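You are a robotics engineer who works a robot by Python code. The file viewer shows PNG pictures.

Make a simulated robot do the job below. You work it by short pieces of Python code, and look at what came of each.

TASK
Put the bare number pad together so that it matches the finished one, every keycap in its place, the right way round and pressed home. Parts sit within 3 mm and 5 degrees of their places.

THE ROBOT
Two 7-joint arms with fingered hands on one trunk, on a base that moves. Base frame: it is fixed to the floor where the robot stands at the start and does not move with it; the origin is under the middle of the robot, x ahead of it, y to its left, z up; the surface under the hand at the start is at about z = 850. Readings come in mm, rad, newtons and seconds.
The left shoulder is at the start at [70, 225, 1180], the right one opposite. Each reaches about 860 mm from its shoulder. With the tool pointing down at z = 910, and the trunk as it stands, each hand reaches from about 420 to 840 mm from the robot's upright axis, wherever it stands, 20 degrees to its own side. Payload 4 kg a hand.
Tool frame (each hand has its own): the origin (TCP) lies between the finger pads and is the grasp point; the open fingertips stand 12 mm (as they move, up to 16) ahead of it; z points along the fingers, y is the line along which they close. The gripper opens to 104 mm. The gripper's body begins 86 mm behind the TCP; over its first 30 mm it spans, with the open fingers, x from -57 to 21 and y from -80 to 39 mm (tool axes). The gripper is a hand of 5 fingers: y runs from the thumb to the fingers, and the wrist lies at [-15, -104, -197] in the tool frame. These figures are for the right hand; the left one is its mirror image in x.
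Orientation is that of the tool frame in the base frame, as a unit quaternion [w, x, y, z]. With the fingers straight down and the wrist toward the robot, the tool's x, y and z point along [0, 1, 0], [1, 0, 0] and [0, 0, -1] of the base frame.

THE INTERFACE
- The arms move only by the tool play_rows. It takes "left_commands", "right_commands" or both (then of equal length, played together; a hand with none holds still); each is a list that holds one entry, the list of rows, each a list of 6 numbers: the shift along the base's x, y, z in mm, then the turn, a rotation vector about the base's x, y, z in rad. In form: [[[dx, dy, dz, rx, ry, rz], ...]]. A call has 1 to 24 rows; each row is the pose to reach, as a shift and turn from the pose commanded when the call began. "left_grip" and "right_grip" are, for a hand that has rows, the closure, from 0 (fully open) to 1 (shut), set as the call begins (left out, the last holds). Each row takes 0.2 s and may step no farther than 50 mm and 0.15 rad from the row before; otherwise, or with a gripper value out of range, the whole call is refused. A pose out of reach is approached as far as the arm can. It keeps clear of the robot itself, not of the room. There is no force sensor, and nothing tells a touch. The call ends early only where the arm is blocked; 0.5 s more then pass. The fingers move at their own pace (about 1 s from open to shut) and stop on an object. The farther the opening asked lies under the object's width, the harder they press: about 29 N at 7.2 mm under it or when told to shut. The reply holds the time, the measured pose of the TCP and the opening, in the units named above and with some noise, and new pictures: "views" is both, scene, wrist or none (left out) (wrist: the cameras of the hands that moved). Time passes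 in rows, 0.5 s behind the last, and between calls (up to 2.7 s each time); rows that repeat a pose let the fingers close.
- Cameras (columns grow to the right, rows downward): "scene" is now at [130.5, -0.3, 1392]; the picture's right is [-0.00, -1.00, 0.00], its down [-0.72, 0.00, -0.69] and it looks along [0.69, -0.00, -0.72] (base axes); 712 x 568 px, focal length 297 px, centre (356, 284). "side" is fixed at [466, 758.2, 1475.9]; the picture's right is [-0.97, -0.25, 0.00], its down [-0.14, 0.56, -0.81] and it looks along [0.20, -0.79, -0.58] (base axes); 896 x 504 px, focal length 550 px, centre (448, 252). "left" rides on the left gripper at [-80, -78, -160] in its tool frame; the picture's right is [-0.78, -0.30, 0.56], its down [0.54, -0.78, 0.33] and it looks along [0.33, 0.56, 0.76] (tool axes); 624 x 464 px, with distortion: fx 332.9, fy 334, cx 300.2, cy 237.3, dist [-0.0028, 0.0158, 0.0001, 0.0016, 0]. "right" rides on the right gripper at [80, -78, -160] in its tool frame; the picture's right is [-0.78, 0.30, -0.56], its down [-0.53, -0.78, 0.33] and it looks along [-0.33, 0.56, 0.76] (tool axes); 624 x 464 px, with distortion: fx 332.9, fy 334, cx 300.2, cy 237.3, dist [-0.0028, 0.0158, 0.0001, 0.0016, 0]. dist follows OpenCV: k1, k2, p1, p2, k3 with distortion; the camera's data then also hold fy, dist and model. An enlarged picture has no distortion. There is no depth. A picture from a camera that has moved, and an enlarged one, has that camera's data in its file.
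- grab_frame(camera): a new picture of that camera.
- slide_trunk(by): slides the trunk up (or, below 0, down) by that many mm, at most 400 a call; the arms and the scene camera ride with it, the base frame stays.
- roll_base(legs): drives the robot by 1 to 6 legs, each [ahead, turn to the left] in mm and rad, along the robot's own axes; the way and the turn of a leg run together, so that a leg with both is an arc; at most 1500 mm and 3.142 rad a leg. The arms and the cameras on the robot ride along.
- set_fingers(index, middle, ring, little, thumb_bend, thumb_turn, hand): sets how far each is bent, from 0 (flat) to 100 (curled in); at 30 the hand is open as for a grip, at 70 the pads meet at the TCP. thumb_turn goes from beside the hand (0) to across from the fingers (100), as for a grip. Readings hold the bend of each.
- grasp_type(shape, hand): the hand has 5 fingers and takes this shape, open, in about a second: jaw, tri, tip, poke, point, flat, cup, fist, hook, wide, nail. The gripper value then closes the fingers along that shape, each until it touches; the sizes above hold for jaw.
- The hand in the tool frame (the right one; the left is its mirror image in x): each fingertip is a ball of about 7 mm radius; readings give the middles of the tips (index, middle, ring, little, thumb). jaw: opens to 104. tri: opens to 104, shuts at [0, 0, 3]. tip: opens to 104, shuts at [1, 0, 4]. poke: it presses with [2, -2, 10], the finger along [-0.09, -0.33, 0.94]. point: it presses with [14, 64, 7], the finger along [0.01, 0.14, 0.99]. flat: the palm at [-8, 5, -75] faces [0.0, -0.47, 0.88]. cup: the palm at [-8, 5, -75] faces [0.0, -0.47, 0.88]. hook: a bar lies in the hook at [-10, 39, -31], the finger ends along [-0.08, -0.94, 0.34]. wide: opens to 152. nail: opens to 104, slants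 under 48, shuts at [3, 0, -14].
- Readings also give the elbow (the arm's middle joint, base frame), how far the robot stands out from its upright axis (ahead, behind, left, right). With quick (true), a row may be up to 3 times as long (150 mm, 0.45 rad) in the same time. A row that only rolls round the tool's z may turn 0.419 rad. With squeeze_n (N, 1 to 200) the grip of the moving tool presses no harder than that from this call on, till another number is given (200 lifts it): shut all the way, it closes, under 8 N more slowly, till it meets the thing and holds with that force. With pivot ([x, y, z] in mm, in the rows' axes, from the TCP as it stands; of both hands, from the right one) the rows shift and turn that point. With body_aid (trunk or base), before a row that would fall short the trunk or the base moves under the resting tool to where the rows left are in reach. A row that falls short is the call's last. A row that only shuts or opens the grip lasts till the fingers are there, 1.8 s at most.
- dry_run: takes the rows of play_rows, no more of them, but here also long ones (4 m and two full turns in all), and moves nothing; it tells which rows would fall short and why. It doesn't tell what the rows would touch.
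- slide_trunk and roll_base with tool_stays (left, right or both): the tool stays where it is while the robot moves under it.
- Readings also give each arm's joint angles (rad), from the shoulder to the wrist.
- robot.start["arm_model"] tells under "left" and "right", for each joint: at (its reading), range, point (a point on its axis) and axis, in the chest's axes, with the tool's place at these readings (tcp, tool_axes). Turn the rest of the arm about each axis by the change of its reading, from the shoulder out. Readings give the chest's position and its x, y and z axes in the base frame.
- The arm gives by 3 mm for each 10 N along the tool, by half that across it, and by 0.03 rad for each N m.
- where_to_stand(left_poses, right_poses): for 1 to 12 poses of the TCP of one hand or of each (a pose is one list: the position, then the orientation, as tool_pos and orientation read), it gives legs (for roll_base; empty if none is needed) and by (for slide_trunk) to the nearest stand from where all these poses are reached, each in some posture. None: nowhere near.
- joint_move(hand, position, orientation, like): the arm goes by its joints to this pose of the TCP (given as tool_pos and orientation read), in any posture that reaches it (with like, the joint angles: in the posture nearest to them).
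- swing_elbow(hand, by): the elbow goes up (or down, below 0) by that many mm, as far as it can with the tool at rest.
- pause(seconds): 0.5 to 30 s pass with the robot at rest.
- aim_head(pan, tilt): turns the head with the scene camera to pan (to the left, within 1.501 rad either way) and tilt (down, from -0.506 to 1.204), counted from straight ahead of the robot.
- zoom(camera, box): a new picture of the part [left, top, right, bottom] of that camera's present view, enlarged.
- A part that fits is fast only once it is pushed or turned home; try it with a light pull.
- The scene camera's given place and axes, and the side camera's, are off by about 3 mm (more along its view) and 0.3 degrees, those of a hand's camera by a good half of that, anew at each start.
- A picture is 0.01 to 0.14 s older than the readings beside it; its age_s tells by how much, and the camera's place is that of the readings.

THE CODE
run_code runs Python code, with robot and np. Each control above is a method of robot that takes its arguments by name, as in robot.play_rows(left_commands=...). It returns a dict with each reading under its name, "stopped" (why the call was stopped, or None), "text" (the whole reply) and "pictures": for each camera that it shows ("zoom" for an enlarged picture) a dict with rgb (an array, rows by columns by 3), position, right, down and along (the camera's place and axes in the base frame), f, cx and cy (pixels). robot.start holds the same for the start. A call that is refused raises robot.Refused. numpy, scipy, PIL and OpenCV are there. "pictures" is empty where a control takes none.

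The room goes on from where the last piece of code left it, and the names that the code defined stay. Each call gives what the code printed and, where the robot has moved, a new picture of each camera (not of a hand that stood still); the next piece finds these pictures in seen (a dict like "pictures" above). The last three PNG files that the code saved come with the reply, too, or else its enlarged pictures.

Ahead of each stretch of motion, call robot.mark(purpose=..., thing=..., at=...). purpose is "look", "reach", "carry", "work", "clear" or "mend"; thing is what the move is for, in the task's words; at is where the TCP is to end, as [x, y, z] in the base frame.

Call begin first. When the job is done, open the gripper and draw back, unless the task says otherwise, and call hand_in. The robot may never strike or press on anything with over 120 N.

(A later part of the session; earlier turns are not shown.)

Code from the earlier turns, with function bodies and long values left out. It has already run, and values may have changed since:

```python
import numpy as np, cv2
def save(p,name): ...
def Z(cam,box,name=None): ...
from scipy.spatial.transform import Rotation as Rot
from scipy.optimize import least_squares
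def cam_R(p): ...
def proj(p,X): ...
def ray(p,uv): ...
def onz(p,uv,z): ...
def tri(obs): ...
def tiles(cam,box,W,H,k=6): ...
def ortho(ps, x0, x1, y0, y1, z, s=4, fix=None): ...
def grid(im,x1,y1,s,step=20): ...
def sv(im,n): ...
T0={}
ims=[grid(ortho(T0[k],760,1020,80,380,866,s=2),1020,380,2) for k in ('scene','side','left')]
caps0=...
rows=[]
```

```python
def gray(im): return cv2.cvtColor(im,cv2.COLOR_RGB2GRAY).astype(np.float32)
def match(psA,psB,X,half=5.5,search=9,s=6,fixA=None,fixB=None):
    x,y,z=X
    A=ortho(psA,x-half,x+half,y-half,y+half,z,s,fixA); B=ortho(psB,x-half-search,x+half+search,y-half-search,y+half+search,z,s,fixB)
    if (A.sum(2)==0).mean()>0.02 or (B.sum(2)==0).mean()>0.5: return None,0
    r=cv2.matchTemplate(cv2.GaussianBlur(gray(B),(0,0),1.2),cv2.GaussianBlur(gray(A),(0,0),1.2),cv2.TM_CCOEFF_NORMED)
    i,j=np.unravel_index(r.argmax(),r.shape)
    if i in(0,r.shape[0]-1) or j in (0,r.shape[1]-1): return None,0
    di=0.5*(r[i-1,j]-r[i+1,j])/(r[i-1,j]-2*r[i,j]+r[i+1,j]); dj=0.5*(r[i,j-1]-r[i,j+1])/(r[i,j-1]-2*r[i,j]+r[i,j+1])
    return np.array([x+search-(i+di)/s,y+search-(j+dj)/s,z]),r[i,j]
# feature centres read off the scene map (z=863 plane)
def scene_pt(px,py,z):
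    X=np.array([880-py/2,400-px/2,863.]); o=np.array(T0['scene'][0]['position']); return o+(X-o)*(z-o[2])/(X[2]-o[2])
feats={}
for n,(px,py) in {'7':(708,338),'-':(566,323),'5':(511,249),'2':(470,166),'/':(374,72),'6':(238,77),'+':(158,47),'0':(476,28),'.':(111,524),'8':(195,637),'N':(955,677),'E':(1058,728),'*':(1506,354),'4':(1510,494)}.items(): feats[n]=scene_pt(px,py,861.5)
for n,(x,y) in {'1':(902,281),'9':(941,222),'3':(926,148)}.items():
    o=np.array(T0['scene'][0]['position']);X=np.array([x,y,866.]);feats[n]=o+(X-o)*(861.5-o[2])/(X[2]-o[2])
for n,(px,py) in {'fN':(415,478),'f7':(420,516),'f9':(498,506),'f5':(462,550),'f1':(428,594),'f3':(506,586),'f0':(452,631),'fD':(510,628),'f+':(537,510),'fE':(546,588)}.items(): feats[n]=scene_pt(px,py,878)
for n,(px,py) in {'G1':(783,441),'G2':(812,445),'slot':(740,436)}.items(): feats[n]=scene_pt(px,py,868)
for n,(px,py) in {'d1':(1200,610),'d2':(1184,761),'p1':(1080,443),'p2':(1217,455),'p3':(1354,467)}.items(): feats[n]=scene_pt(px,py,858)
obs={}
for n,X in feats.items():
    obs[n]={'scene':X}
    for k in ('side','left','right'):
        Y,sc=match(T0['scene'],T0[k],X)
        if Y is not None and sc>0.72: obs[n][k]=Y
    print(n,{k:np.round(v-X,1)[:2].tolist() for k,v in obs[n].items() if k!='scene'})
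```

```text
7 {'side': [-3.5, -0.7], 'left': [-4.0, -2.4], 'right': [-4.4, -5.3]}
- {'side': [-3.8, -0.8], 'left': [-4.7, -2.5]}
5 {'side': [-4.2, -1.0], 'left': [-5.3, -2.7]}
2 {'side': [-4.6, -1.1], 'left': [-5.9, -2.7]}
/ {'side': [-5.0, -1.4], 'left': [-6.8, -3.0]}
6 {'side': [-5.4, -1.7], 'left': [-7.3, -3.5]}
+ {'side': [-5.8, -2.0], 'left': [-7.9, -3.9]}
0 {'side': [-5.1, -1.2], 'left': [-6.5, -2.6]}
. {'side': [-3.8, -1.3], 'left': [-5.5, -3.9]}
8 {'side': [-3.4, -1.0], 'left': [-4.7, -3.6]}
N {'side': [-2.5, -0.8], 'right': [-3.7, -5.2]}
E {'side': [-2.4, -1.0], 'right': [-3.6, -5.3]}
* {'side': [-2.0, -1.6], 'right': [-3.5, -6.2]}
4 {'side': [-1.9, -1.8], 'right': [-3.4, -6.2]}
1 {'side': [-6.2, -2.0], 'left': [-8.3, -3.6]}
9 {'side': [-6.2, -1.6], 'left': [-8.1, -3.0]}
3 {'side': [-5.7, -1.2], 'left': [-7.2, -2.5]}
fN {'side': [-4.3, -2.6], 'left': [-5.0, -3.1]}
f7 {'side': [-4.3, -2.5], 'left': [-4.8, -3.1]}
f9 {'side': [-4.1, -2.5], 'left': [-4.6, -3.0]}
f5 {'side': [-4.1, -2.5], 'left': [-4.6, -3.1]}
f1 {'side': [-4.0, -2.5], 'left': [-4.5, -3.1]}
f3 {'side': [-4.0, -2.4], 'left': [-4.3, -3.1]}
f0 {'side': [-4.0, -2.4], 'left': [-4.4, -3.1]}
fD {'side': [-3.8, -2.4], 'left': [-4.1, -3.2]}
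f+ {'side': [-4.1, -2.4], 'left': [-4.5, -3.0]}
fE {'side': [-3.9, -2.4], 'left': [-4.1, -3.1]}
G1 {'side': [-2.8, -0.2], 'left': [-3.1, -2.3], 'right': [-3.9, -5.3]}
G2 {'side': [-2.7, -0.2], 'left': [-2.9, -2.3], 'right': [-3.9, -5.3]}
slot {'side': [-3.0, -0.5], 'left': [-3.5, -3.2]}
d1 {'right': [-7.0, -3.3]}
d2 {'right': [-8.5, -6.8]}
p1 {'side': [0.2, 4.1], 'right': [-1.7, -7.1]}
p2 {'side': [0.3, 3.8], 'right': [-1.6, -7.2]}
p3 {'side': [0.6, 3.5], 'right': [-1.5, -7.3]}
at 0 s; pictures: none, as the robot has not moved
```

```python
CAMS=['scene','side','left','right']
base={k:dict(position=np.array(T0[k][0]['position'],float),R=cam_R(T0[k][0])) for k in CAMS}
# poster features by SIFT on plane-rectified views
PT={'scene':tiles('scene',[312,132,492,268],712,568,4),'side':tiles('side',[275,72,465,312],896,504,4),'left':tiles('left',[305,0,624,165],624,464,4),'right':tiles('right',[0,0,375,240],624,464,4)}
s0=robot.start['pictures']
P1,_=tri([(s0['scene'],(316,135)),(s0['side'],(277,157))]);P2,_=tri([(s0['scene'],(490,141)),(s0['side'],(395,75))]);P3,_=tri([(s0['scene'],(314,256)),(s0['side'],(378,310))]);P4,_=tri([(s0['scene'],(469,266)),(s0['side'],(461,198))])
print(P1,P2,P3,P4)
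def planeview(ps,O,U,V,w,h,s=3):
    X=O+U*((np.arange(int(w*s))+0.5)/s)[None,:,None]+V*((np.arange(int(h*s))+0.5)/s)[:,None,None]
    out=np.zeros(X.shape[:2]+(3,),np.uint8); best=np.zeros(X.shape[:2])
    for p in ps:
        uv=proj(p,X).astype(np.float32); H,W=p['rgb'].shape[:2]
        m=np.minimum(np.minimum(uv[...,0],W-1-uv[...,0]),np.minimum(uv[...,1],H-1-uv[...,1]))
        im=cv2.remap(np.ascontiguousarray(p['rgb']).astype(np.uint8),uv[...,0],uv[...,1],cv2.INTER_CUBIC)
        k=m>best; out[k]=im[k]; best[k]=m[k]
    return out
U=(P2-P1)/np.linalg.norm(P2-P1); V=(P3-P1); V-=U*(V@U); hh=np.linalg.norm(V); V/=hh; ww=np.linalg.norm(P2-P1)
PV={k:planeview(PT[k],P1,U,V,ww,hh) for k in CAMS}
sv(cv2.resize(np.vstack([np.hstack([PV['scene'],PV['side']]),np.hstack([PV['left'],PV['right']])]),None,fx=0.5,fy=0.5),'z1.png')
G={k:cv2.GaussianBlur(gray(v),(0,0),1.5) for k,v in PV.items()}
pts=cv2.goodFeaturesToTrack(G['scene'],70,0.03,60)[:,0]
pobs={}
for i,(u,v) in enumerate(pts.astype(int)):
    h=28;S=30
    if u<h+S or v<h+S or u>G['scene'].shape[1]-h-S-1 or v>G['scene'].shape[0]-h-S-1: continue
    o={'scene':P1+U*(u+.5)/3+V*(v+.5)/3}
    for k in CAMS[1:]:
        B=G[k][v-h-S:v+h+S+1,u-h-S:u+h+S+1]
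        if (B==0).mean()>0.01: continue
        r=cv2.matchTemplate(B,G['scene'][v-h:v+h+1,u-h:u+h+1],cv2.TM_CCOEFF_NORMED)
        a_,b_=np.unravel_index(r.argmax(),r.shape)
        if r.max()<0.9 or a_ in(0,2*S) or b_ in(0,2*S): continue
        di=0.5*(r[a_-1,b_]-r[a_+1,b_])/(r[a_-1,b_]-2*r[a_,b_]+r[a_+1,b_]); dj=0.5*(r[a_,b_-1]-r[a_,b_+1])/(r[a_,b_-1]-2*r[a_,b_]+r[a_,b_+1])
        o[k]=P1+U*(u+.5+b_+dj-S)/3+V*(v+.5+a_+di-S)/3
    if len(o)>2: pobs['P%d'%i]=o
print(len(pobs))
allobs={**{n:o for n,o in obs.items() if len(o)>1 and n not in('d1','d2')},**pobs}
names=list(allobs)
def BA():
    x0=np.concatenate([np.zeros(24)]+[allobs[n]['scene'] for n in names])
    sig=np.array([[3,3,3,.005,.005,.005]]*2+[[1.8,1.8,1.8,.003,.003,.003]]*2).ravel()
    I=[];K=[];D=[]
    for i,n in enumerate(names):
        for k,Y in allobs[n].items():
            d=Y-base[k]['position'];I.append(i);K.append(CAMS.index(k));D.append(d/np.linalg.norm(d))
    I=np.array(I);K=np.array(K);D=np.array(D);B=np.array([base[k]['position'] for k in CAMS])
    def f(x):
        c=x[:24].reshape(4,6);X=x[24:].reshape(-1,3)
        d=Rot.from_rotvec(c[K,3:]).apply(D)
        return np.concatenate([(np.cross(d,X[I]-B[K]-c[K,:3])/0.15).ravel(),x[:24]/sig])
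    r=least_squares(f,x0,loss='soft_l1',f_scale=2)
    print('rms',np.sqrt(np.mean(r.fun[:-24]**2))*0.15)
    return r.x[:24].reshape(4,6),dict(zip(names,r.x[24:].reshape(-1,3)))
C,XP=BA()
np.set_printoptions(precision=2,suppress=True,linewidth=160)
for k,c_ in zip(CAMS,C): print(k,c_[:3],np.degrees(c_[3:]))
for n in names:
    if n[0]!='P': print(n,XP[n])
```

```text
[ 896.36786637   95.29186047 1116.6954314 ] [ 851.28673877 -315.76640503 1117.23503167] [749.79298369 111.86834206 857.34279951] [ 704.63573579 -300.02241068  855.18966551]
46
rms 0.03651659582658464
scene [-2.15 -1.37  2.03] [-0.2   0.24 -0.04]
side [-0.57 -0.37  0.14] [ 0.04 -0.05  0.02]
left [-0.39 -0.55 -0.33] [ 0.11 -0.09 -0.17]
right [ 1.42  1.22 -0.41] [-0.07  0.01  0.06]
7 [710.43  42.66 858.95]
- [717.61 114.11 859.03]
5 [754.46 141.63 859.07]
2 [795.92 162.14 859.06]
/ [842.72 210.17 859.08]
6 [839.81 278.28 859.18]
+ [854.56 318.25 859.2 ]
0 [864.88 158.99 859.1 ]
. [616.3  342.62 859.08]
8 [559.82 300.66 859.09]
N [540.75 -81.67 858.81]
E [ 515.22 -133.7   858.77]
* [ 704.14 -360.19  858.54]
4 [ 633.69 -362.31  858.55]
1 [904.44 279.67 859.21]
9 [944.07 220.23 859.09]
3 [929.33 145.67 859.1 ]
fN [622.65 183.66 876.97]
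f7 [604.25 181.28 876.97]
f9 [609.23 143.39 876.95]
f5 [587.84 160.91 876.98]
f1 [566.51 177.48 876.96]
f3 [570.48 139.57 876.94]
f0 [548.59 165.86 876.97]
fD [550.19 137.63 876.91]
f+ [607.33 124.46 876.95]
fE [569.6  120.12 876.91]
G1 [652.87   4.92 865.07]
G2 [650.96  -9.51 865.05]
slot [655.08  26.02 865.2 ]
p1 [ 666.21 -146.89  851.  ]
p2 [ 660.31 -217.05  850.99]
p3 [ 654.48 -287.35  850.86]
at 0 s; pictures: z1.png
```

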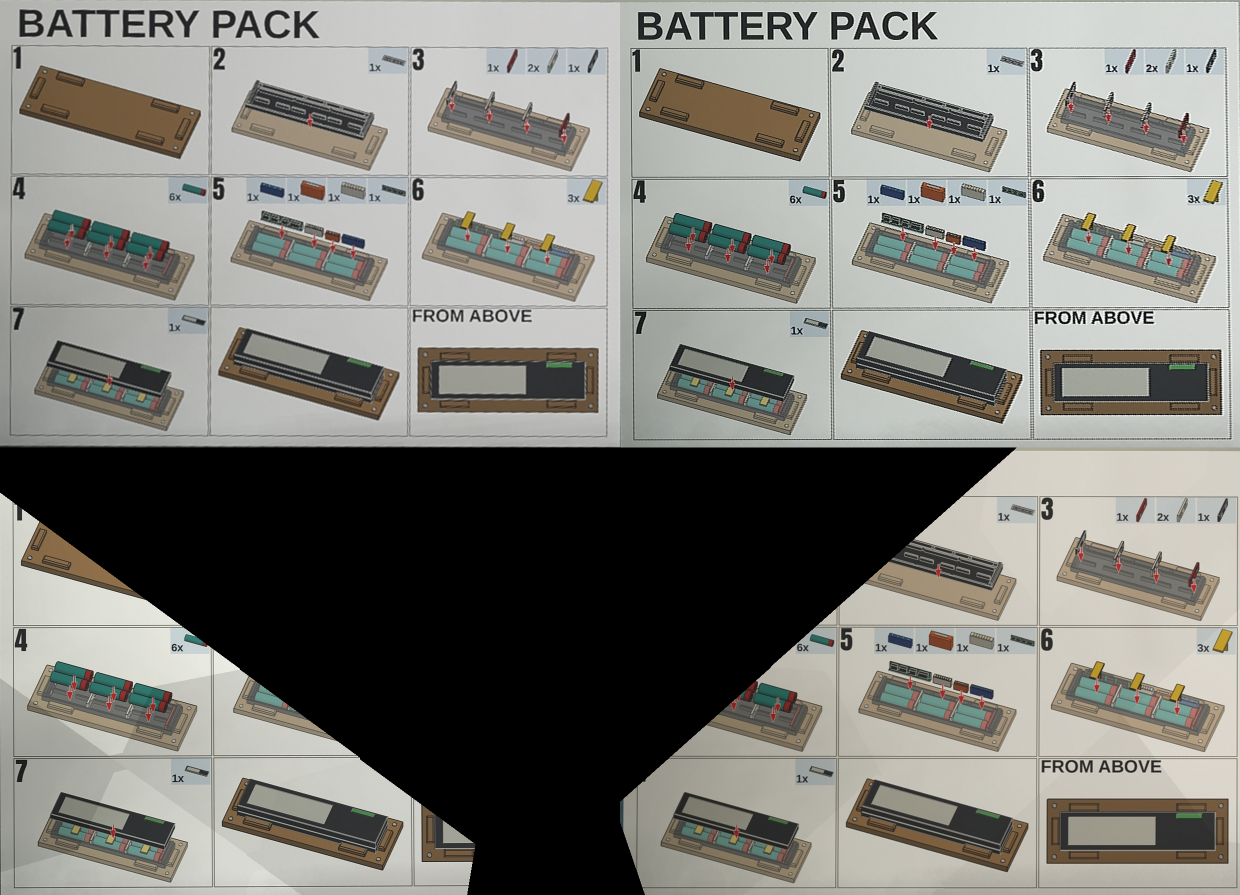

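```python
def corr(p,c):
    q=dict(p);Rr=Rot.from_rotvec(c[3:]).as_matrix();R=cam_R(p)@Rr.T
    q['position']=np.array(p['position'],float)+c[:3];q['right'],q['down'],q['along']=R;return q
T1={k:[corr(p,C[i]) for p in T0[k]] for i,k in enumerate(CAMS)}
def zscan(pa,pb,x,y,half,zs,s=8):
    out=[]
    for z in zs:
        A=gray(ortho(pa,x-half,x+half,y-half,y+half,z,s));B=gray(ortho(pb,x-half,x+half,y-half,y+half,z,s))
        out.append(np.corrcoef(cv2.GaussianBlur(A,(0,0),1.5).ravel(),cv2.GaussianBlur(B,(0,0),1.5).ravel())[0,1])
    return zs[int(np.argmax(out))],max(out)
ims=[grid(ortho(T1[k],520,680,-60,70,872,s=4.5),680,70,4.5,10) for k in ('scene','side','left')]
sv(np.hstack(ims),'z1.png')
ims=[grid(ortho(T1[k],515,690,95,220,877,s=4.5),690,220,4.5,10) for k in ('scene','side','left')]
sv(np.hstack(ims),'z2.png')
```

```text
at 0 s; pictures: z1.png, z2.png
```

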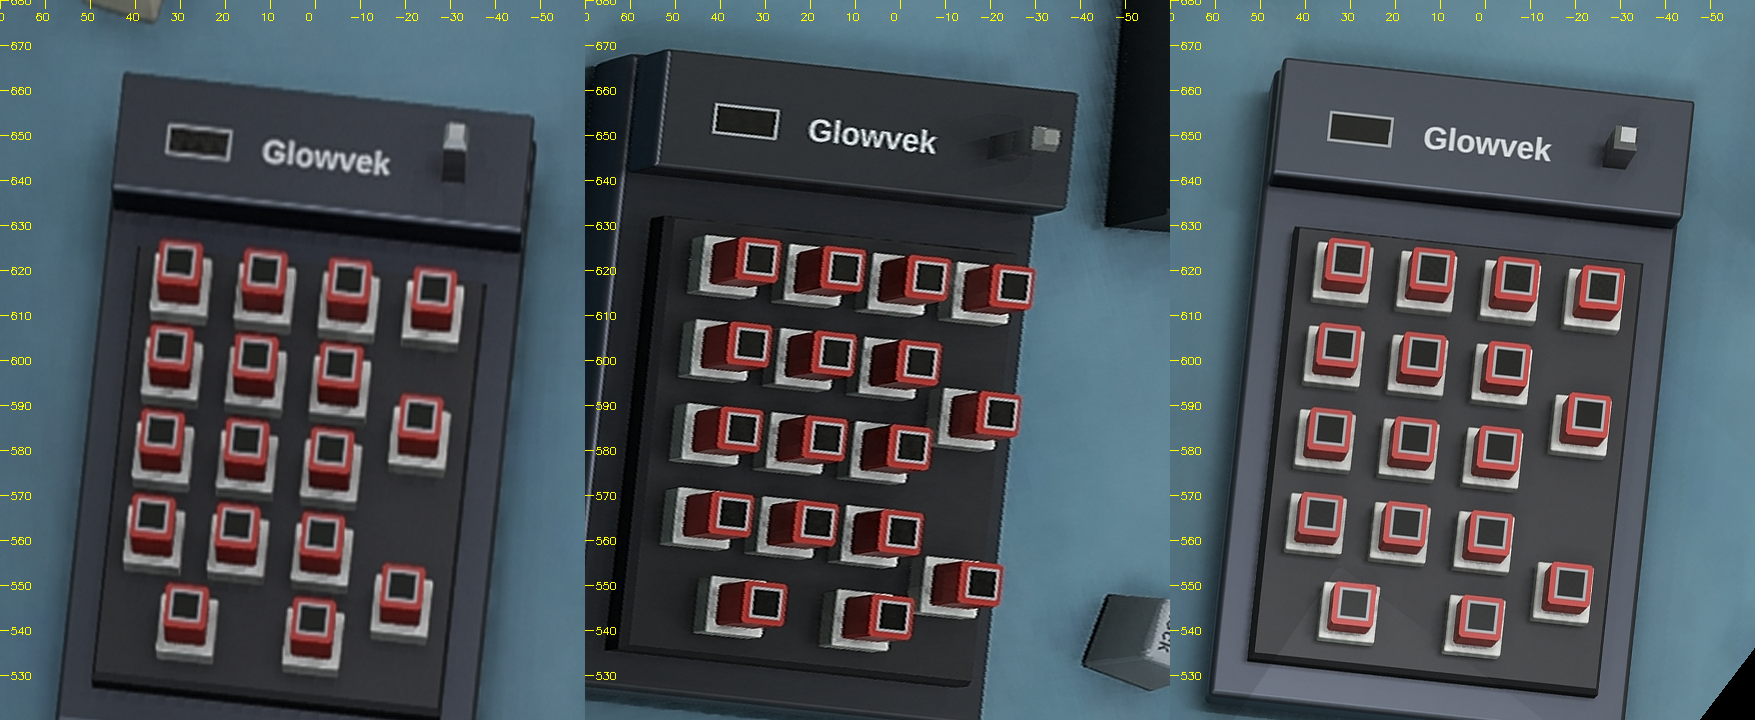

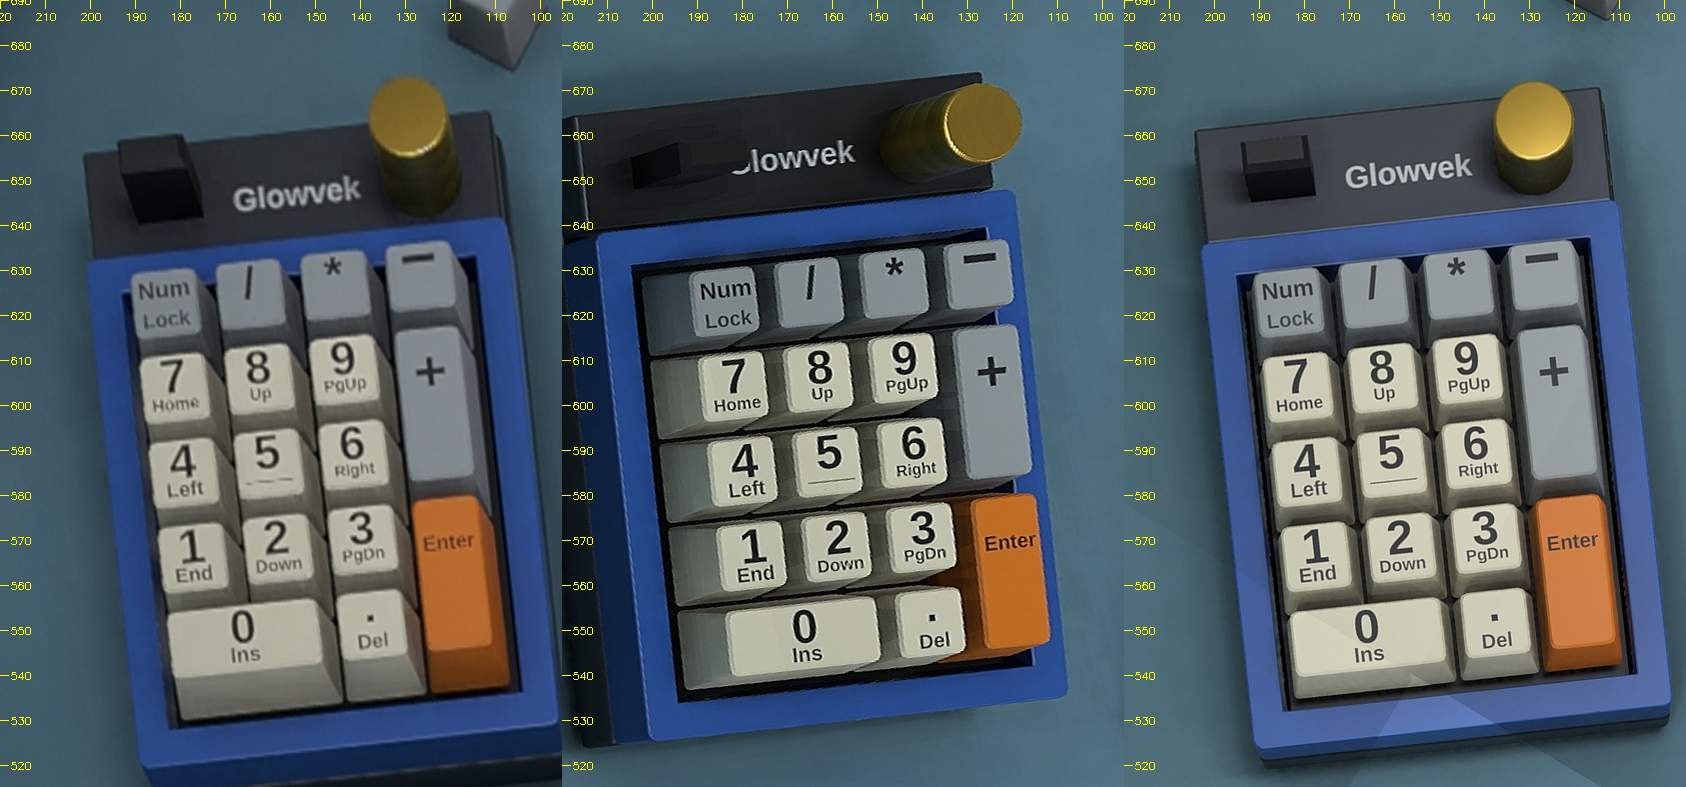

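```python
def multi(T,ks,x,y,h,z,s,step=5): return np.hstack([grid(ortho(T[k],x-h,x+h,y-h,y+h,z,s),x+h,y+h,s,step) for k in ks])
sv(np.vstack([multi(T1,('scene','side','left'),709,42,20,848,12),multi(T1,('scene','side','left'),574,343,20,848,12)]),'z1.png')
sv(np.vstack([multi(T1,('scene','side','right'),583,-139,20,848,12),multi(T1,('scene','side','right'),540,-82,20,848,12)]),'z2.png')
sv(np.vstack([multi(T1,('scene','side','left'),650,-30,20,865,12),multi(T1,('scene','side','left'),655,187,20,865,12)]),'z3.png')
```

```text
at 0 s; pictures: z1.png, z2.png, z3.png
```

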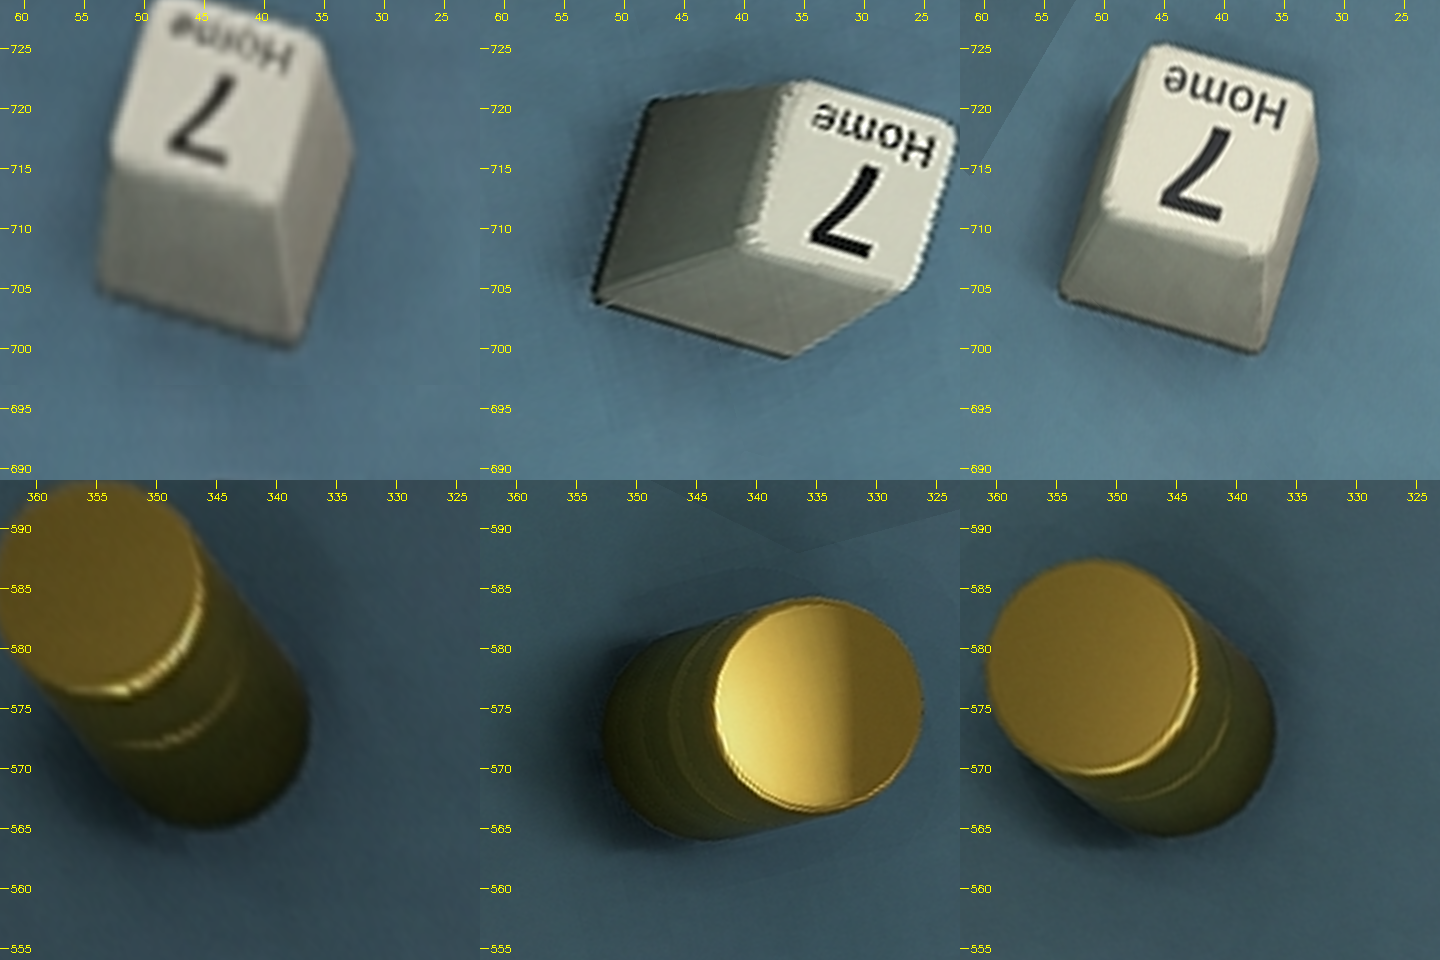

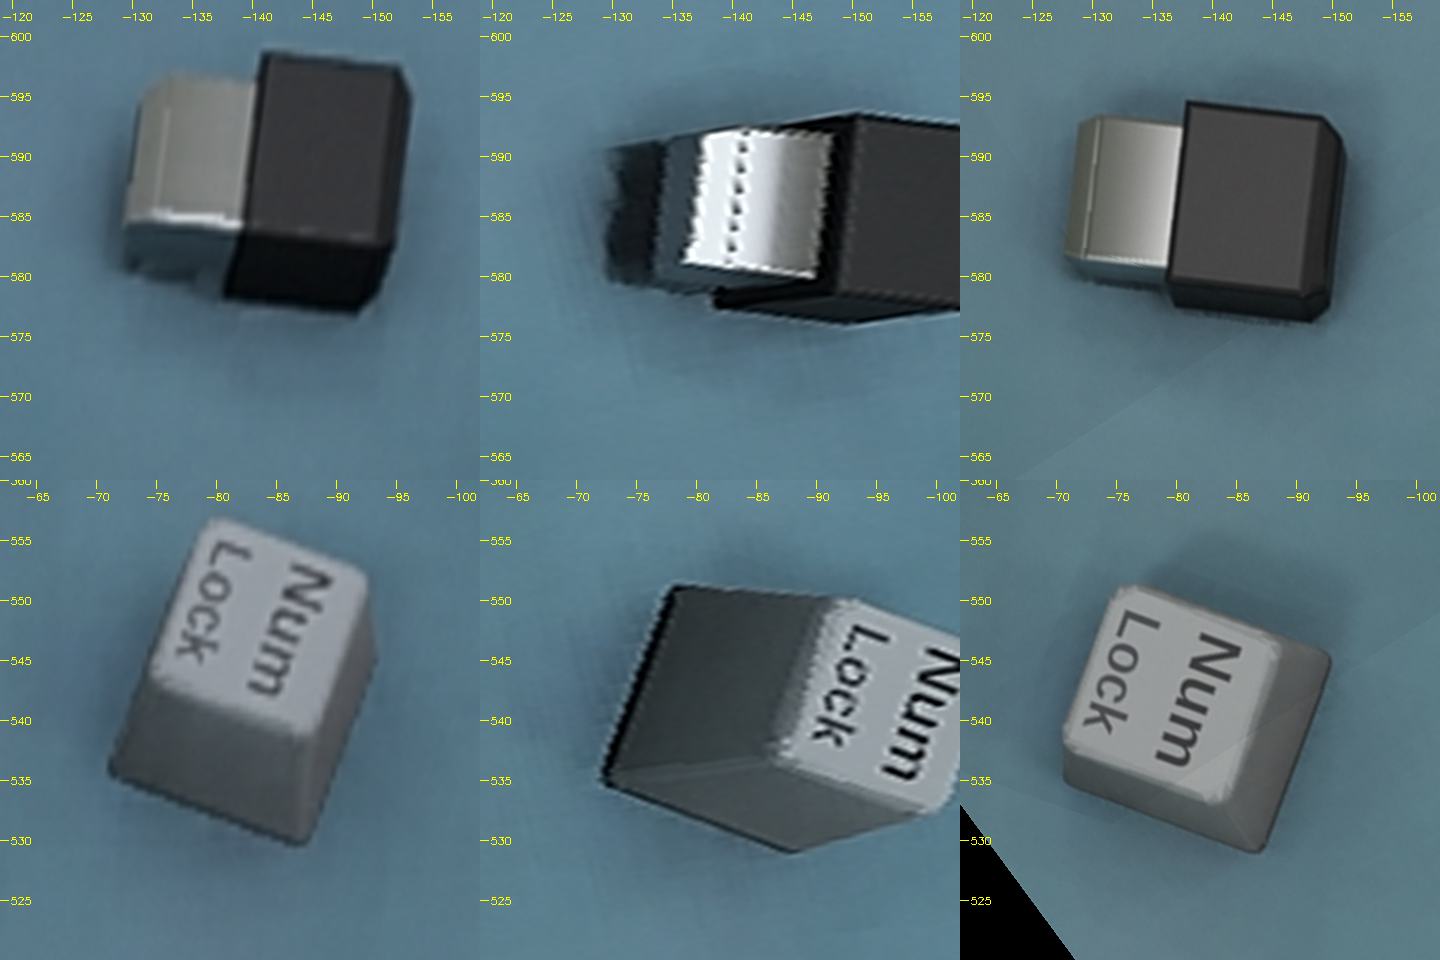

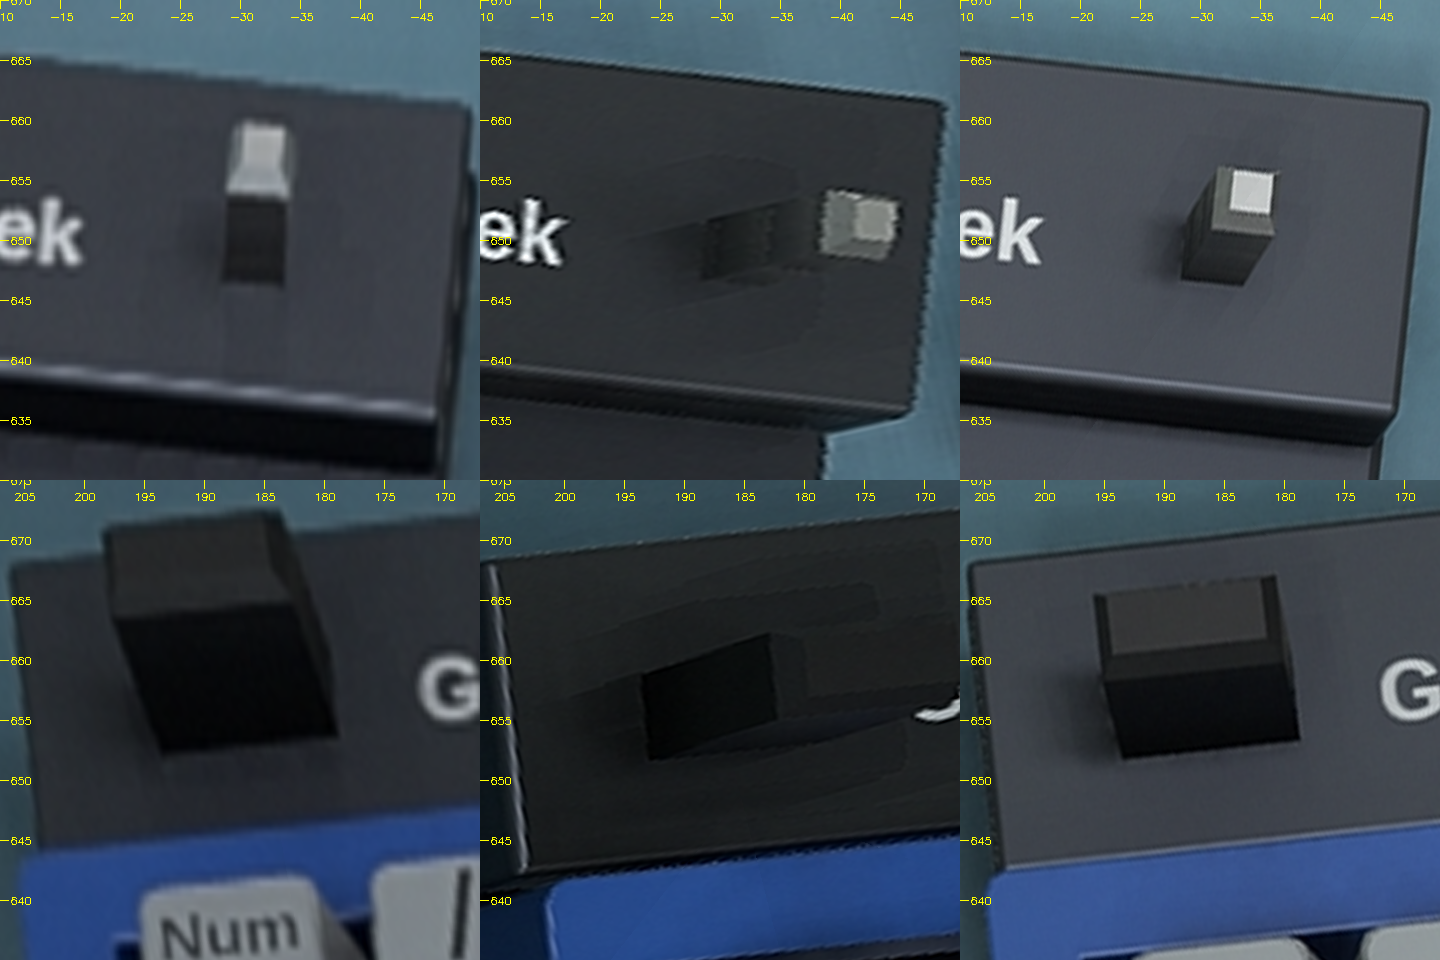

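```python
def rot2(a): return np.array([[np.cos(a),-np.sin(a)],[np.sin(a),np.cos(a)]])
def patch(ps,c,R,hx,hy,s=8):
    # view of the plane through c spanned by R[:,0] (up) and R[:,1] (left)
    us=hx-(np.arange(int(2*hx*s))+0.5)/s; vs=hy-(np.arange(int(2*hy*s))+0.5)/s
    X=np.asarray(c,float)+us[:,None,None]*R[:,0]+vs[None,:,None]*R[:,1]
    if isinstance(ps,dict): ps=[ps]
    def marg(p):
        uv=proj(p,X[[0,0,-1,-1],[0,-1,0,-1]]);H,W=p['rgb'].shape[:2]
        return min(uv[:,0].min(),uv[:,1].min(),W-uv[:,0].max(),H-uv[:,1].max())
    ps=sorted(ps,key=marg)[-3:]
    out=np.zeros(X.shape[:2]+(3,),np.uint8)
    for p in ps:
        uv=proj(p,X).astype(np.float32);H,W=p['rgb'].shape[:2]
        k=(uv[...,0]>=0)&(uv[...,0]<=W-1)&(uv[...,1]>=0)&(uv[...,1]<=H-1)
        out[k]=cv2.remap(np.ascontiguousarray(p['rgb']).astype(np.uint8),uv[...,0],uv[...,1],cv2.INTER_CUBIC)[k]
    return out
def Rz(deg): return Rot.from_euler('z',deg,degrees=True).as_matrix()
GRID={'N':(0,0),'/':(0,1),'*':(0,2),'-':(0,3),'7':(1,0),'8':(1,1),'9':(1,2),'+':(1.5,3),'4':(2,0),'5':(2,1),'6':(2,2),'1':(3,0),'2':(3,1),'3':(3,2),'E':(3.5,3),'0':(4,0.5),'.':(4,2)}
PITCH=19.05
def loc(n): r,c=GRID[n]; return np.array([(2-r)*PITCH,(1.5-c)*PITCH,0])
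print(np.linalg.norm(XP['f7']-XP['f9'])/2,np.linalg.norm(XP['f7']-XP['f1'])/2,np.degrees(np.arctan2(*(XP['f7']-XP['f1'])[[1,0]])))
# fit the bare pad grid with a synthetic socket template
def sock_t(s=8,h=5):
    u=np.abs(h-(np.arange(int(2*h*s))+0.5)/s); m=np.maximum(u[:,None],u[None,:])
    t=np.where(m<3.05,30,np.where(m<3.75,190,90)).astype(np.float32); return cv2.GaussianBlur(t,(0,0),1.5)
def g2(im): return im[...,1].astype(np.float32)
def peak(r):
    i,j=np.unravel_index(r.argmax(),r.shape)
    if i in(0,r.shape[0]-1) or j in (0,r.shape[1]-1): return i,j,0
    di=0.5*(r[i-1,j]-r[i+1,j])/(r[i-1,j]-2*r[i,j]+r[i+1,j]); dj=0.5*(r[i,j-1]-r[i,j+1])/(r[i,j-1]-2*r[i,j]+r[i,j+1])
    return i+di,j+dj,r[i,j]
def find_sock(ps,X,R,S=4,s=8):
    r=cv2.matchTemplate(g2(patch(ps,X,R,4.5+S,4.5+S,s)),sock_t(s,4.5),cv2.TM_CCOEFF_NORMED)
    i,j,sc=peak(r); return X+R[:,0]*(S-i/s)+R[:,1]*(S-j/s),sc
SK={}
for n in GRID:
    X=np.array([581.5,6,871])+Rz(-5.5)@loc(n); A=np.zeros((3,3));bb=np.zeros(3);scs=[]
    for k in ('scene','side','left'):
        Y,sc=find_sock(T1[k],X,Rz(-5.5)); o=T1[k][0]['position']; d=(Y-o)/np.linalg.norm(Y-o);M=np.eye(3)-np.outer(d,d);A+=M;bb+=M@o;scs.append(sc)
    SK[n]=np.linalg.solve(A,bb); print(n,SK[n],np.array(scs))
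r=least_squares(lambda x:np.concatenate([SK[n]-x[:3]-Rz(x[3])@loc(n)*x[4] for n in SK]),[581,6,871,-5,1]); print(r.x,r.x[4]*PITCH,np.abs(r.fun).max())
PAD=r.x[:4].copy()
```

```text
19.107807108506936 18.964654566149445 5.751478729552503
N [622.56  30.2  871.3 ] [0.82 0.74 0.78]
/ [620.54  11.33 871.29] [0.81 0.74 0.78]
* [618.52  -7.55 871.28] [0.81 0.75 0.78]
- [616.53 -26.43 871.26] [0.83 0.74 0.76]
7 [603.7   32.21 871.31] [0.81 0.75 0.8 ]
8 [601.67  13.34 871.3 ] [0.81 0.75 0.8 ]
9 [599.65  -5.54 871.28] [0.82 0.75 0.79]
+ [588.2  -23.42 871.26] [0.82 0.75 0.79]
4 [584.83  34.22 871.33] [0.82 0.75 0.81]
5 [582.81  15.35 871.31] [0.82 0.76 0.81]
6 [580.79  -3.54 871.29] [0.82 0.76 0.8 ]
1 [565.97  36.23 871.33] [0.82 0.77 0.82]
2 [563.95  17.34 871.32] [0.82 0.76 0.81]
3 [561.92  -1.54 871.3 ] [0.82 0.77 0.8 ]
E [550.47 -19.41 871.16] [0.83 0.77 0.79]
0 [546.06  28.83 871.23] [0.82 0.76 0.8 ]
. [543.06   0.47 871.19] [0.83 0.77 0.79]
[581.8    5.91 871.28  -6.08   1.  ] 18.98052883699798 0.11659361931458534
at 0 s; pictures: none, as the robot has not moved
```

```python
PITCH=19.0
def sharp(ps,c,a,hx,hy):
    g=gray(patch(ps,c,Rz(a),hx,hy,6)); gx=np.diff(g,axis=0).mean(1); gy=np.diff(g,axis=1).mean(0); return (gx**2).sum()+(gy**2).sum()
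for k in ('scene','side','left'):
    A=np.arange(4,8,0.1); sc=[sharp(T1[k],[587,152,877],a,48,38) for a in A]; print(k,A[np.argmax(sc)])
# logo match
lg=np.array([PAD[0],PAD[1],865.1])+Rz(PAD[3])@np.array([70.5,0,0])
tl=gray(patch(T1['left'],lg,Rz(PAD[3]),5,16))
fa=5.75
c0=np.array([587,152,865.1])+Rz(fa)@np.array([70.5,0,0])
r=cv2.matchTemplate(gray(patch(T1['left'],c0,Rz(fa),10,21)),tl,cv2.TM_CCOEFF_NORMED);i,j,sc=peak(r)
FIN=np.array([587,152,877.])+Rz(fa)@np.array([5-i/8,5-j/8,0]);print(FIN,sc)
def half(n): return (9.5*(n in '+E'),9.5*(n=='0'))
ims=[]
for k in ('side','left'):
    im=patch(T1[k],FIN,Rz(fa),88,52,5)
    for n in GRID:
        l=loc(n);hx,hy=half(n)
        cv2.rectangle(im,(int(round((52-l[1]-7.2-hy)*5-.5)),int(round((88-l[0]-7.2-hx)*5-.5))),(int(round((52-l[1]+7.2+hy)*5-.5)),int(round((88-l[0]+7.2+hx)*5-.5))),(255,0,0),1)
    ims.append(im)
sv(np.hstack(ims),'z1.png')
```

```text
scene 6.0999999999999925
side 6.0999999999999925
left 6.199999999999992
[588.42 151.46 877.  ] 0.97556275
at 0 s; pictures: z1.png
```

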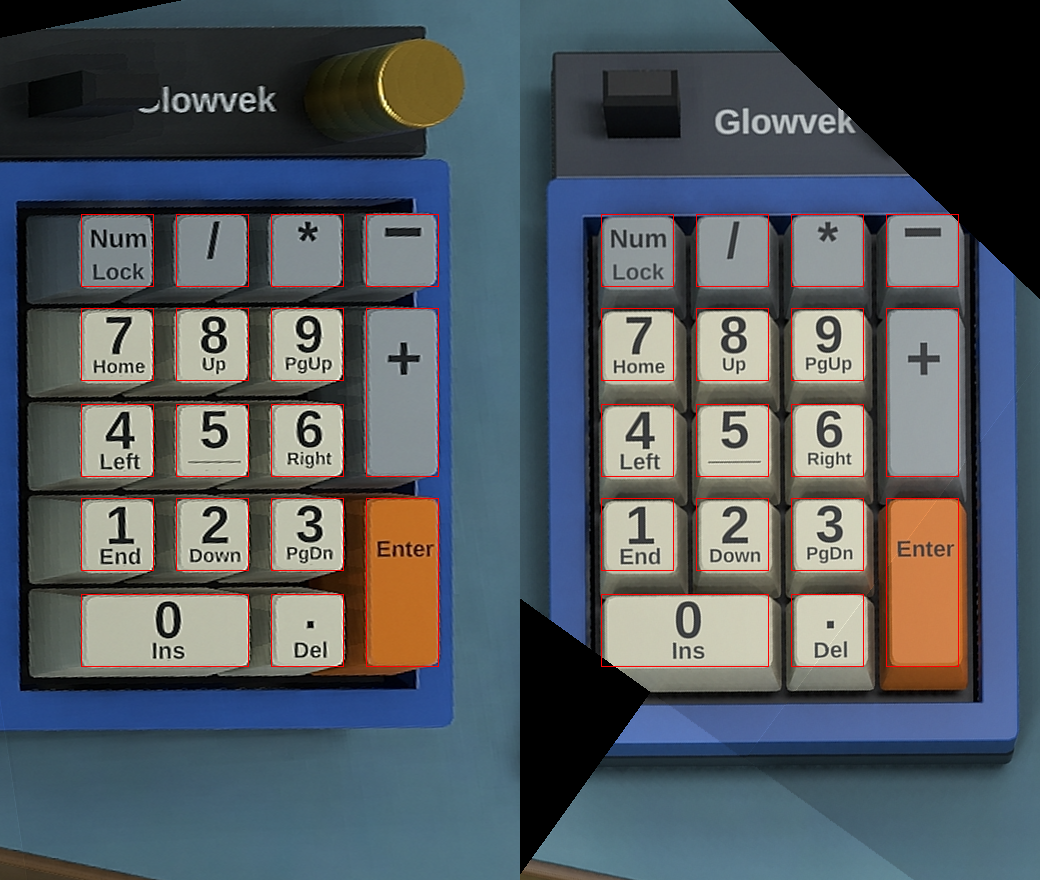

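```python
fa=6.12
c0=np.array([587,152,865.1])+Rz(fa)@np.array([70.5,0,0])
r=cv2.matchTemplate(gray(patch(T1['left'],c0,Rz(fa),10,21)),tl,cv2.TM_CCOEFF_NORMED);i,j,sc=peak(r)
FIN=np.array([587,152,876.96])+Rz(fa)@np.array([5-i/8,5-j/8,0]);print(FIN,sc)
TPL={}
for n in GRID:
    hx,hy=half(n); TPL[n]=cv2.GaussianBlur(gray(patch(T1['left'],FIN+Rz(fa)@loc(n),Rz(fa),6.25+hx,6.25+hy)),(0,0),1.0)
def tmatch(ps,n,c,R,S=3):
    hx,hy=half(n)
    g=cv2.GaussianBlur(gray(patch(ps,c,R,6.25+hx+S,6.25+hy+S)),(0,0),1.0)
    i,j,sc=peak(cv2.matchTemplate(g,TPL[n],cv2.TM_CCOEFF_NORMED))
    return c+R[:,0]*(S-i/8)+R[:,1]*(S-j/8),sc
def edge_yaw(pss,n,c,a0,rng=5,bottom=True):
    hx,hy=half(n);A=a0+np.arange(-rng,rng+.01,0.25);sc=np.zeros(len(A))
    for ps in pss:
      for dz,h in ((0,7.0),(-10.7,8.8))[:1+bottom]:
        for q,a in enumerate(A):
            g=cv2.GaussianBlur(patch(ps,c+[0,0,dz],Rz(a),h+hx+1.25,h+hy+1.25).astype(np.float32),(0,0),0.8)
            gx=np.diff(g,axis=0)[:,22:-22].mean(1);gy=np.diff(g,axis=1)[22:-22].mean(0)
            sc[q]+=sum((e**2).sum() for e in (gx[2:18],gx[-18:-2],gy[2:18],gy[-18:-2]))
    q=sc.argmax(); w=np.clip(sc-(sc.max()-0.3*(sc.max()-sc.min())),0,None); return (A*w).sum()/w.sum()
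a0={'7':165,'-':-25,'5':82,'2':-135,'/':12,'6':22,'+':-25,'0':82,'1':-90,'9':-55,'3':180,'.':-130,'8':-155,'N':-110,'E':130,'*':50,'4':-92}
CAP={};ims=[]
for n in GRID:
    ks=['scene','side','right' if n in 'NE*4' else 'left']
    c=XP[n].copy(); best=(0,)
    for a in a0[n]+np.arange(-14,15,2):
        Y,sc=tmatch(T1[ks[2]],n,c,Rz(a),S=12)
        if sc>best[0]: best=(sc,a,Y)
    a,c=best[1],best[2]
    for it in range(2):
        a=edge_yaw([T1[k] for k in ks],n,c,a,6 if it==0 else 3)
        c=np.mean([tmatch(T1[k],n,c,Rz(a))[0] for k in ks],0)
    CAP[n]=np.array([*c,a]); print(n,CAP[n],round(best[0],2),best[1])
    im=patch(T1[ks[2]],c,Rz(a),20,20,5);hx,hy=half(n)
    cv2.rectangle(im,(int(round((20-7.2-hy)*5-.5)),int(round((20-7.2-hx)*5-.5))),(int(round((20+7.2+hy)*5-.5)),int(round((20+7.2+hx)*5-.5))),(255,0,0),1);ims.append(im)
ims.append(np.zeros_like(im))
sv(np.vstack([np.hstack(ims[i:i+6]) for i in (0,6,12)]),'z1.png')
sv(multi(T1,('scene','side','left'),725,285,75,858,4,10),'z2.png')
```

```text
[588.46 151.01 876.96] 0.9906888
N [ 539.87  -82.12  858.81 -110.28] 0.98 -110
/ [841.83 210.04 859.08  22.08] 0.99 22
* [ 702.51 -362.64  858.54   46.15] 0.99 46
- [715.13 115.3  859.03 -27.15] 0.99 -27
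7 [709.47  43.16 858.95 163.6 ] 0.99 163
8 [ 558.82  301.44  859.09 -153.8 ] 0.99 -155
9 [943.   220.16 859.09 -55.23] 0.96 -55
+ [848.98 320.77 859.2  -24.41] 0.98 -25
4 [ 633.78 -364.18  858.55  -91.69] 0.98 -92
5 [753.74 141.58 859.07  77.66] 0.99 78
6 [840.09 278.06 859.18  23.63] 0.97 24
1 [903.8  280.27 859.21 -91.57] 0.97 -92
2 [ 795.4   162.2   859.06 -137.31] 0.98 -137
3 [928.64 145.34 859.1  180.2 ] 0.97 180
E [ 518.7  -138.62  858.77  129.71] 0.99 130
0 [864.44 159.21 859.1   80.12] 0.98 80
. [ 614.6   342.28  859.08 -134.07] 0.98 -134
at 0 s; pictures: z1.png, z2.png
```

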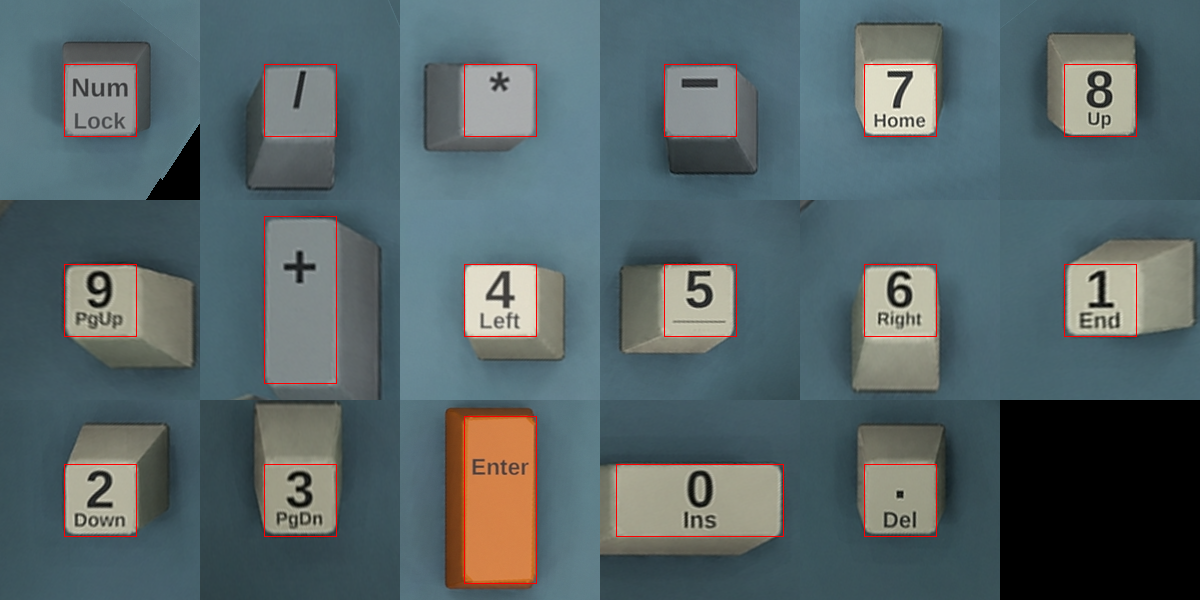

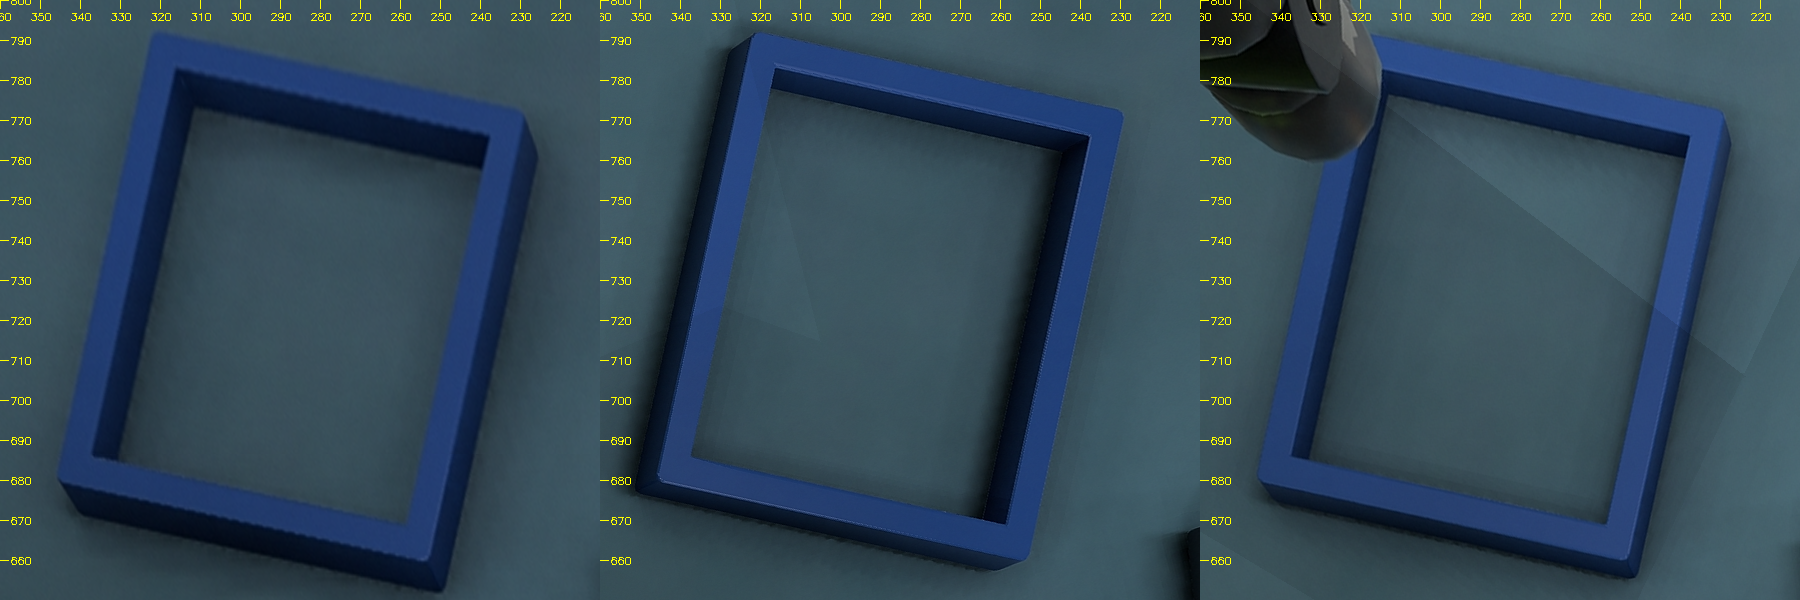

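```python
T1['side']+= [corr(p,C[1]) for p in tiles('side',[150,230,400,440],896,504)]
sv(multi(T1,('scene','side','left'),900,190,100,848,3,20),'z1.png')
AM=robot.start['arm_model']
class Arm:
    def __init__(s,h):
        m=AM[h];s.q0=np.array(m['at']);s.lo,s.hi=np.array(m['range']).T;s.P=np.array(m['point']);s.A=np.array(m['axis']);s.A/=np.linalg.norm(s.A,axis=1)[:,None]
        s.tcp=np.array(m['tcp']);u,_,vt=np.linalg.svd(np.array(m['tool_axes']).T);s.R0=u@vt
        s.K=[np.array([[0,-a[2],a[1]],[a[2],0,-a[0]],[-a[1],a[0],0]]) for a in s.A]
    def fk(s,q):
        R=np.eye(3);t=np.zeros(3);Ps=[];As=[]
        for i in range(7):
            Ps.append(R@s.P[i]+t);As.append(R@s.A[i]);d=q[i]-s.q0[i];K=s.K[i]
            Ri=np.eye(3)+np.sin(d)*K+(1-np.cos(d))*K@K
            t=t+R@(s.P[i]-Ri@s.P[i]);R=R@Ri
        return R@s.tcp+t,R@s.R0,np.array(Ps),np.array(As)
    def ik(s,p,R,q,it=60,mg=0.03,center=0.05):
        q=q.copy();mid=(s.lo+s.hi)/2;rg=(s.hi-s.lo)/2
        for k in range(it):
            pp,RR,Ps,As=s.fk(q);e=np.concatenate([(p-pp)/200,Rot.from_matrix(R@RR.T).as_rotvec()])
            if np.abs(e).max()<1e-3 and k>2: break
            J=np.vstack([np.cross(As,pp-Ps).T/200,As.T]);n=np.linalg.norm(e);e2=e*min(1,0.4/max(n,1e-9))
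            free=np.ones(7,bool)
            for _ in range(3):
                Jf=J*free;Ji=Jf.T@np.linalg.inv(Jf@Jf.T+1e-3*np.eye(6));z=-center*((q-mid)/rg)**5*free
                dq=Ji@e2+z-Ji@(Jf@z);bad=((q+dq<s.lo+mg)&(dq<0))|((q+dq>s.hi-mg)&(dq>0))
                if not (bad&free).any(): break
                free&=~bad
            q=np.clip(q+dq,s.lo+mg,s.hi-mg)
        return q,np.abs(e).max()<5e-3
ARM={h:Arm(h) for h in ('left','right')}
RD=np.array([[0,1,0],[1,0,0],[0,0,-1.]]).T
def Rdown(yaw,pitch=0,roll=0):
    # pitch>0: fingers lean ahead (wrist comes toward the thumb side); roll about tool y
    return Rz(yaw)@Rot.from_euler('y',-pitch,degrees=True).as_matrix()@Rot.from_euler('x',roll,degrees=True).as_matrix()@RD
def yawrange(h,X,chest,head=0):
    a=ARM[h];p=Rz(-head)@(np.array(X,float)-chest);y0=-20 if h=='left' else 20
    q=a.q0.copy();p0=a.tcp
    for t in np.linspace(0,1,8)[1:]: q,ok=a.ik(p0+(p-p0)*t,Rdown(y0*t),q,20)
    q,ok=a.ik(p,Rdown(y0),q)
    if not ok: return None
    out=[]
    for sg in (-1,1):
        qq=q.copy();y=y0
        while abs(y)<230:
            q2,ok=a.ik(p,Rdown(y+10*sg),qq,25)
            if not ok: break
            y+=10*sg;qq=q2
        out.append(y+head)
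    return out
for ch in ([0,0,1180],[150,0,1180],[150,0,1080],[200,0,1180],[200,0,1280],[150,-60,1180]):
    ch=np.array(ch,float)
    print(ch,'L',{n:yawrange('left',X,ch) for n,X in dict(pad=[582,6,880],c9=[943,220,858],c3=[929,145,858],c8=[559,301,858],c7=[709,43,858]).items()},'R',{n:yawrange('right',X,ch) for n,X in dict(pad=[582,6,880],E=[519,-139,858],st=[702,-362,858]).items()})
```

```text
[   0.    0. 1180.] L {'pad': [-140, 110], 'c9': None, 'c3': None, 'c8': [-190, 130], 'c7': [-70, 50]} R {'pad': [-110, 50], 'E': [-230, 50], 'st': None}
[ 150.    0. 1180.] L {'pad': [-230, 70], 'c9': None, 'c3': [-30, 30], 'c8': [-230, 100], 'c7': [-200, 130]} R {'pad': [-230, 70], 'E': None, 'st': [-230, 20]}
[ 150.    0. 1080.] L {'pad': [-230, 110], 'c9': [-20, 40], 'c3': [-40, 40], 'c8': [-230, 10], 'c7': [-200, 130]} R {'pad': [-230, 70], 'E': None, 'st': [-230, 20]}
[ 200.    0. 1180.] L {'pad': [-230, 60], 'c9': [-50, 60], 'c3': [-60, 60], 'c8': [-230, -10], 'c7': [-230, 90]} R {'pad': [-230, 80], 'E': None, 'st': [-230, 20]}
[ 200.    0. 1280.] L {'pad': [-230, 60], 'c9': [-30, 50], 'c3': [-40, 50], 'c8': [-230, 100], 'c7': [-210, 110]} R {'pad': [-230, 90], 'E': None, 'st': [-230, 20]}
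[ 150.  -60. 1180.] L {'pad': [-230, 70], 'c9': None, 'c3': [-30, 40], 'c8': [-210, 110], 'c7': [-200, 110]} R {'pad': [-230, 80], 'E': [-230, 80], 'st': [-230, 30]}
at 0 s; pictures: z1.png
```

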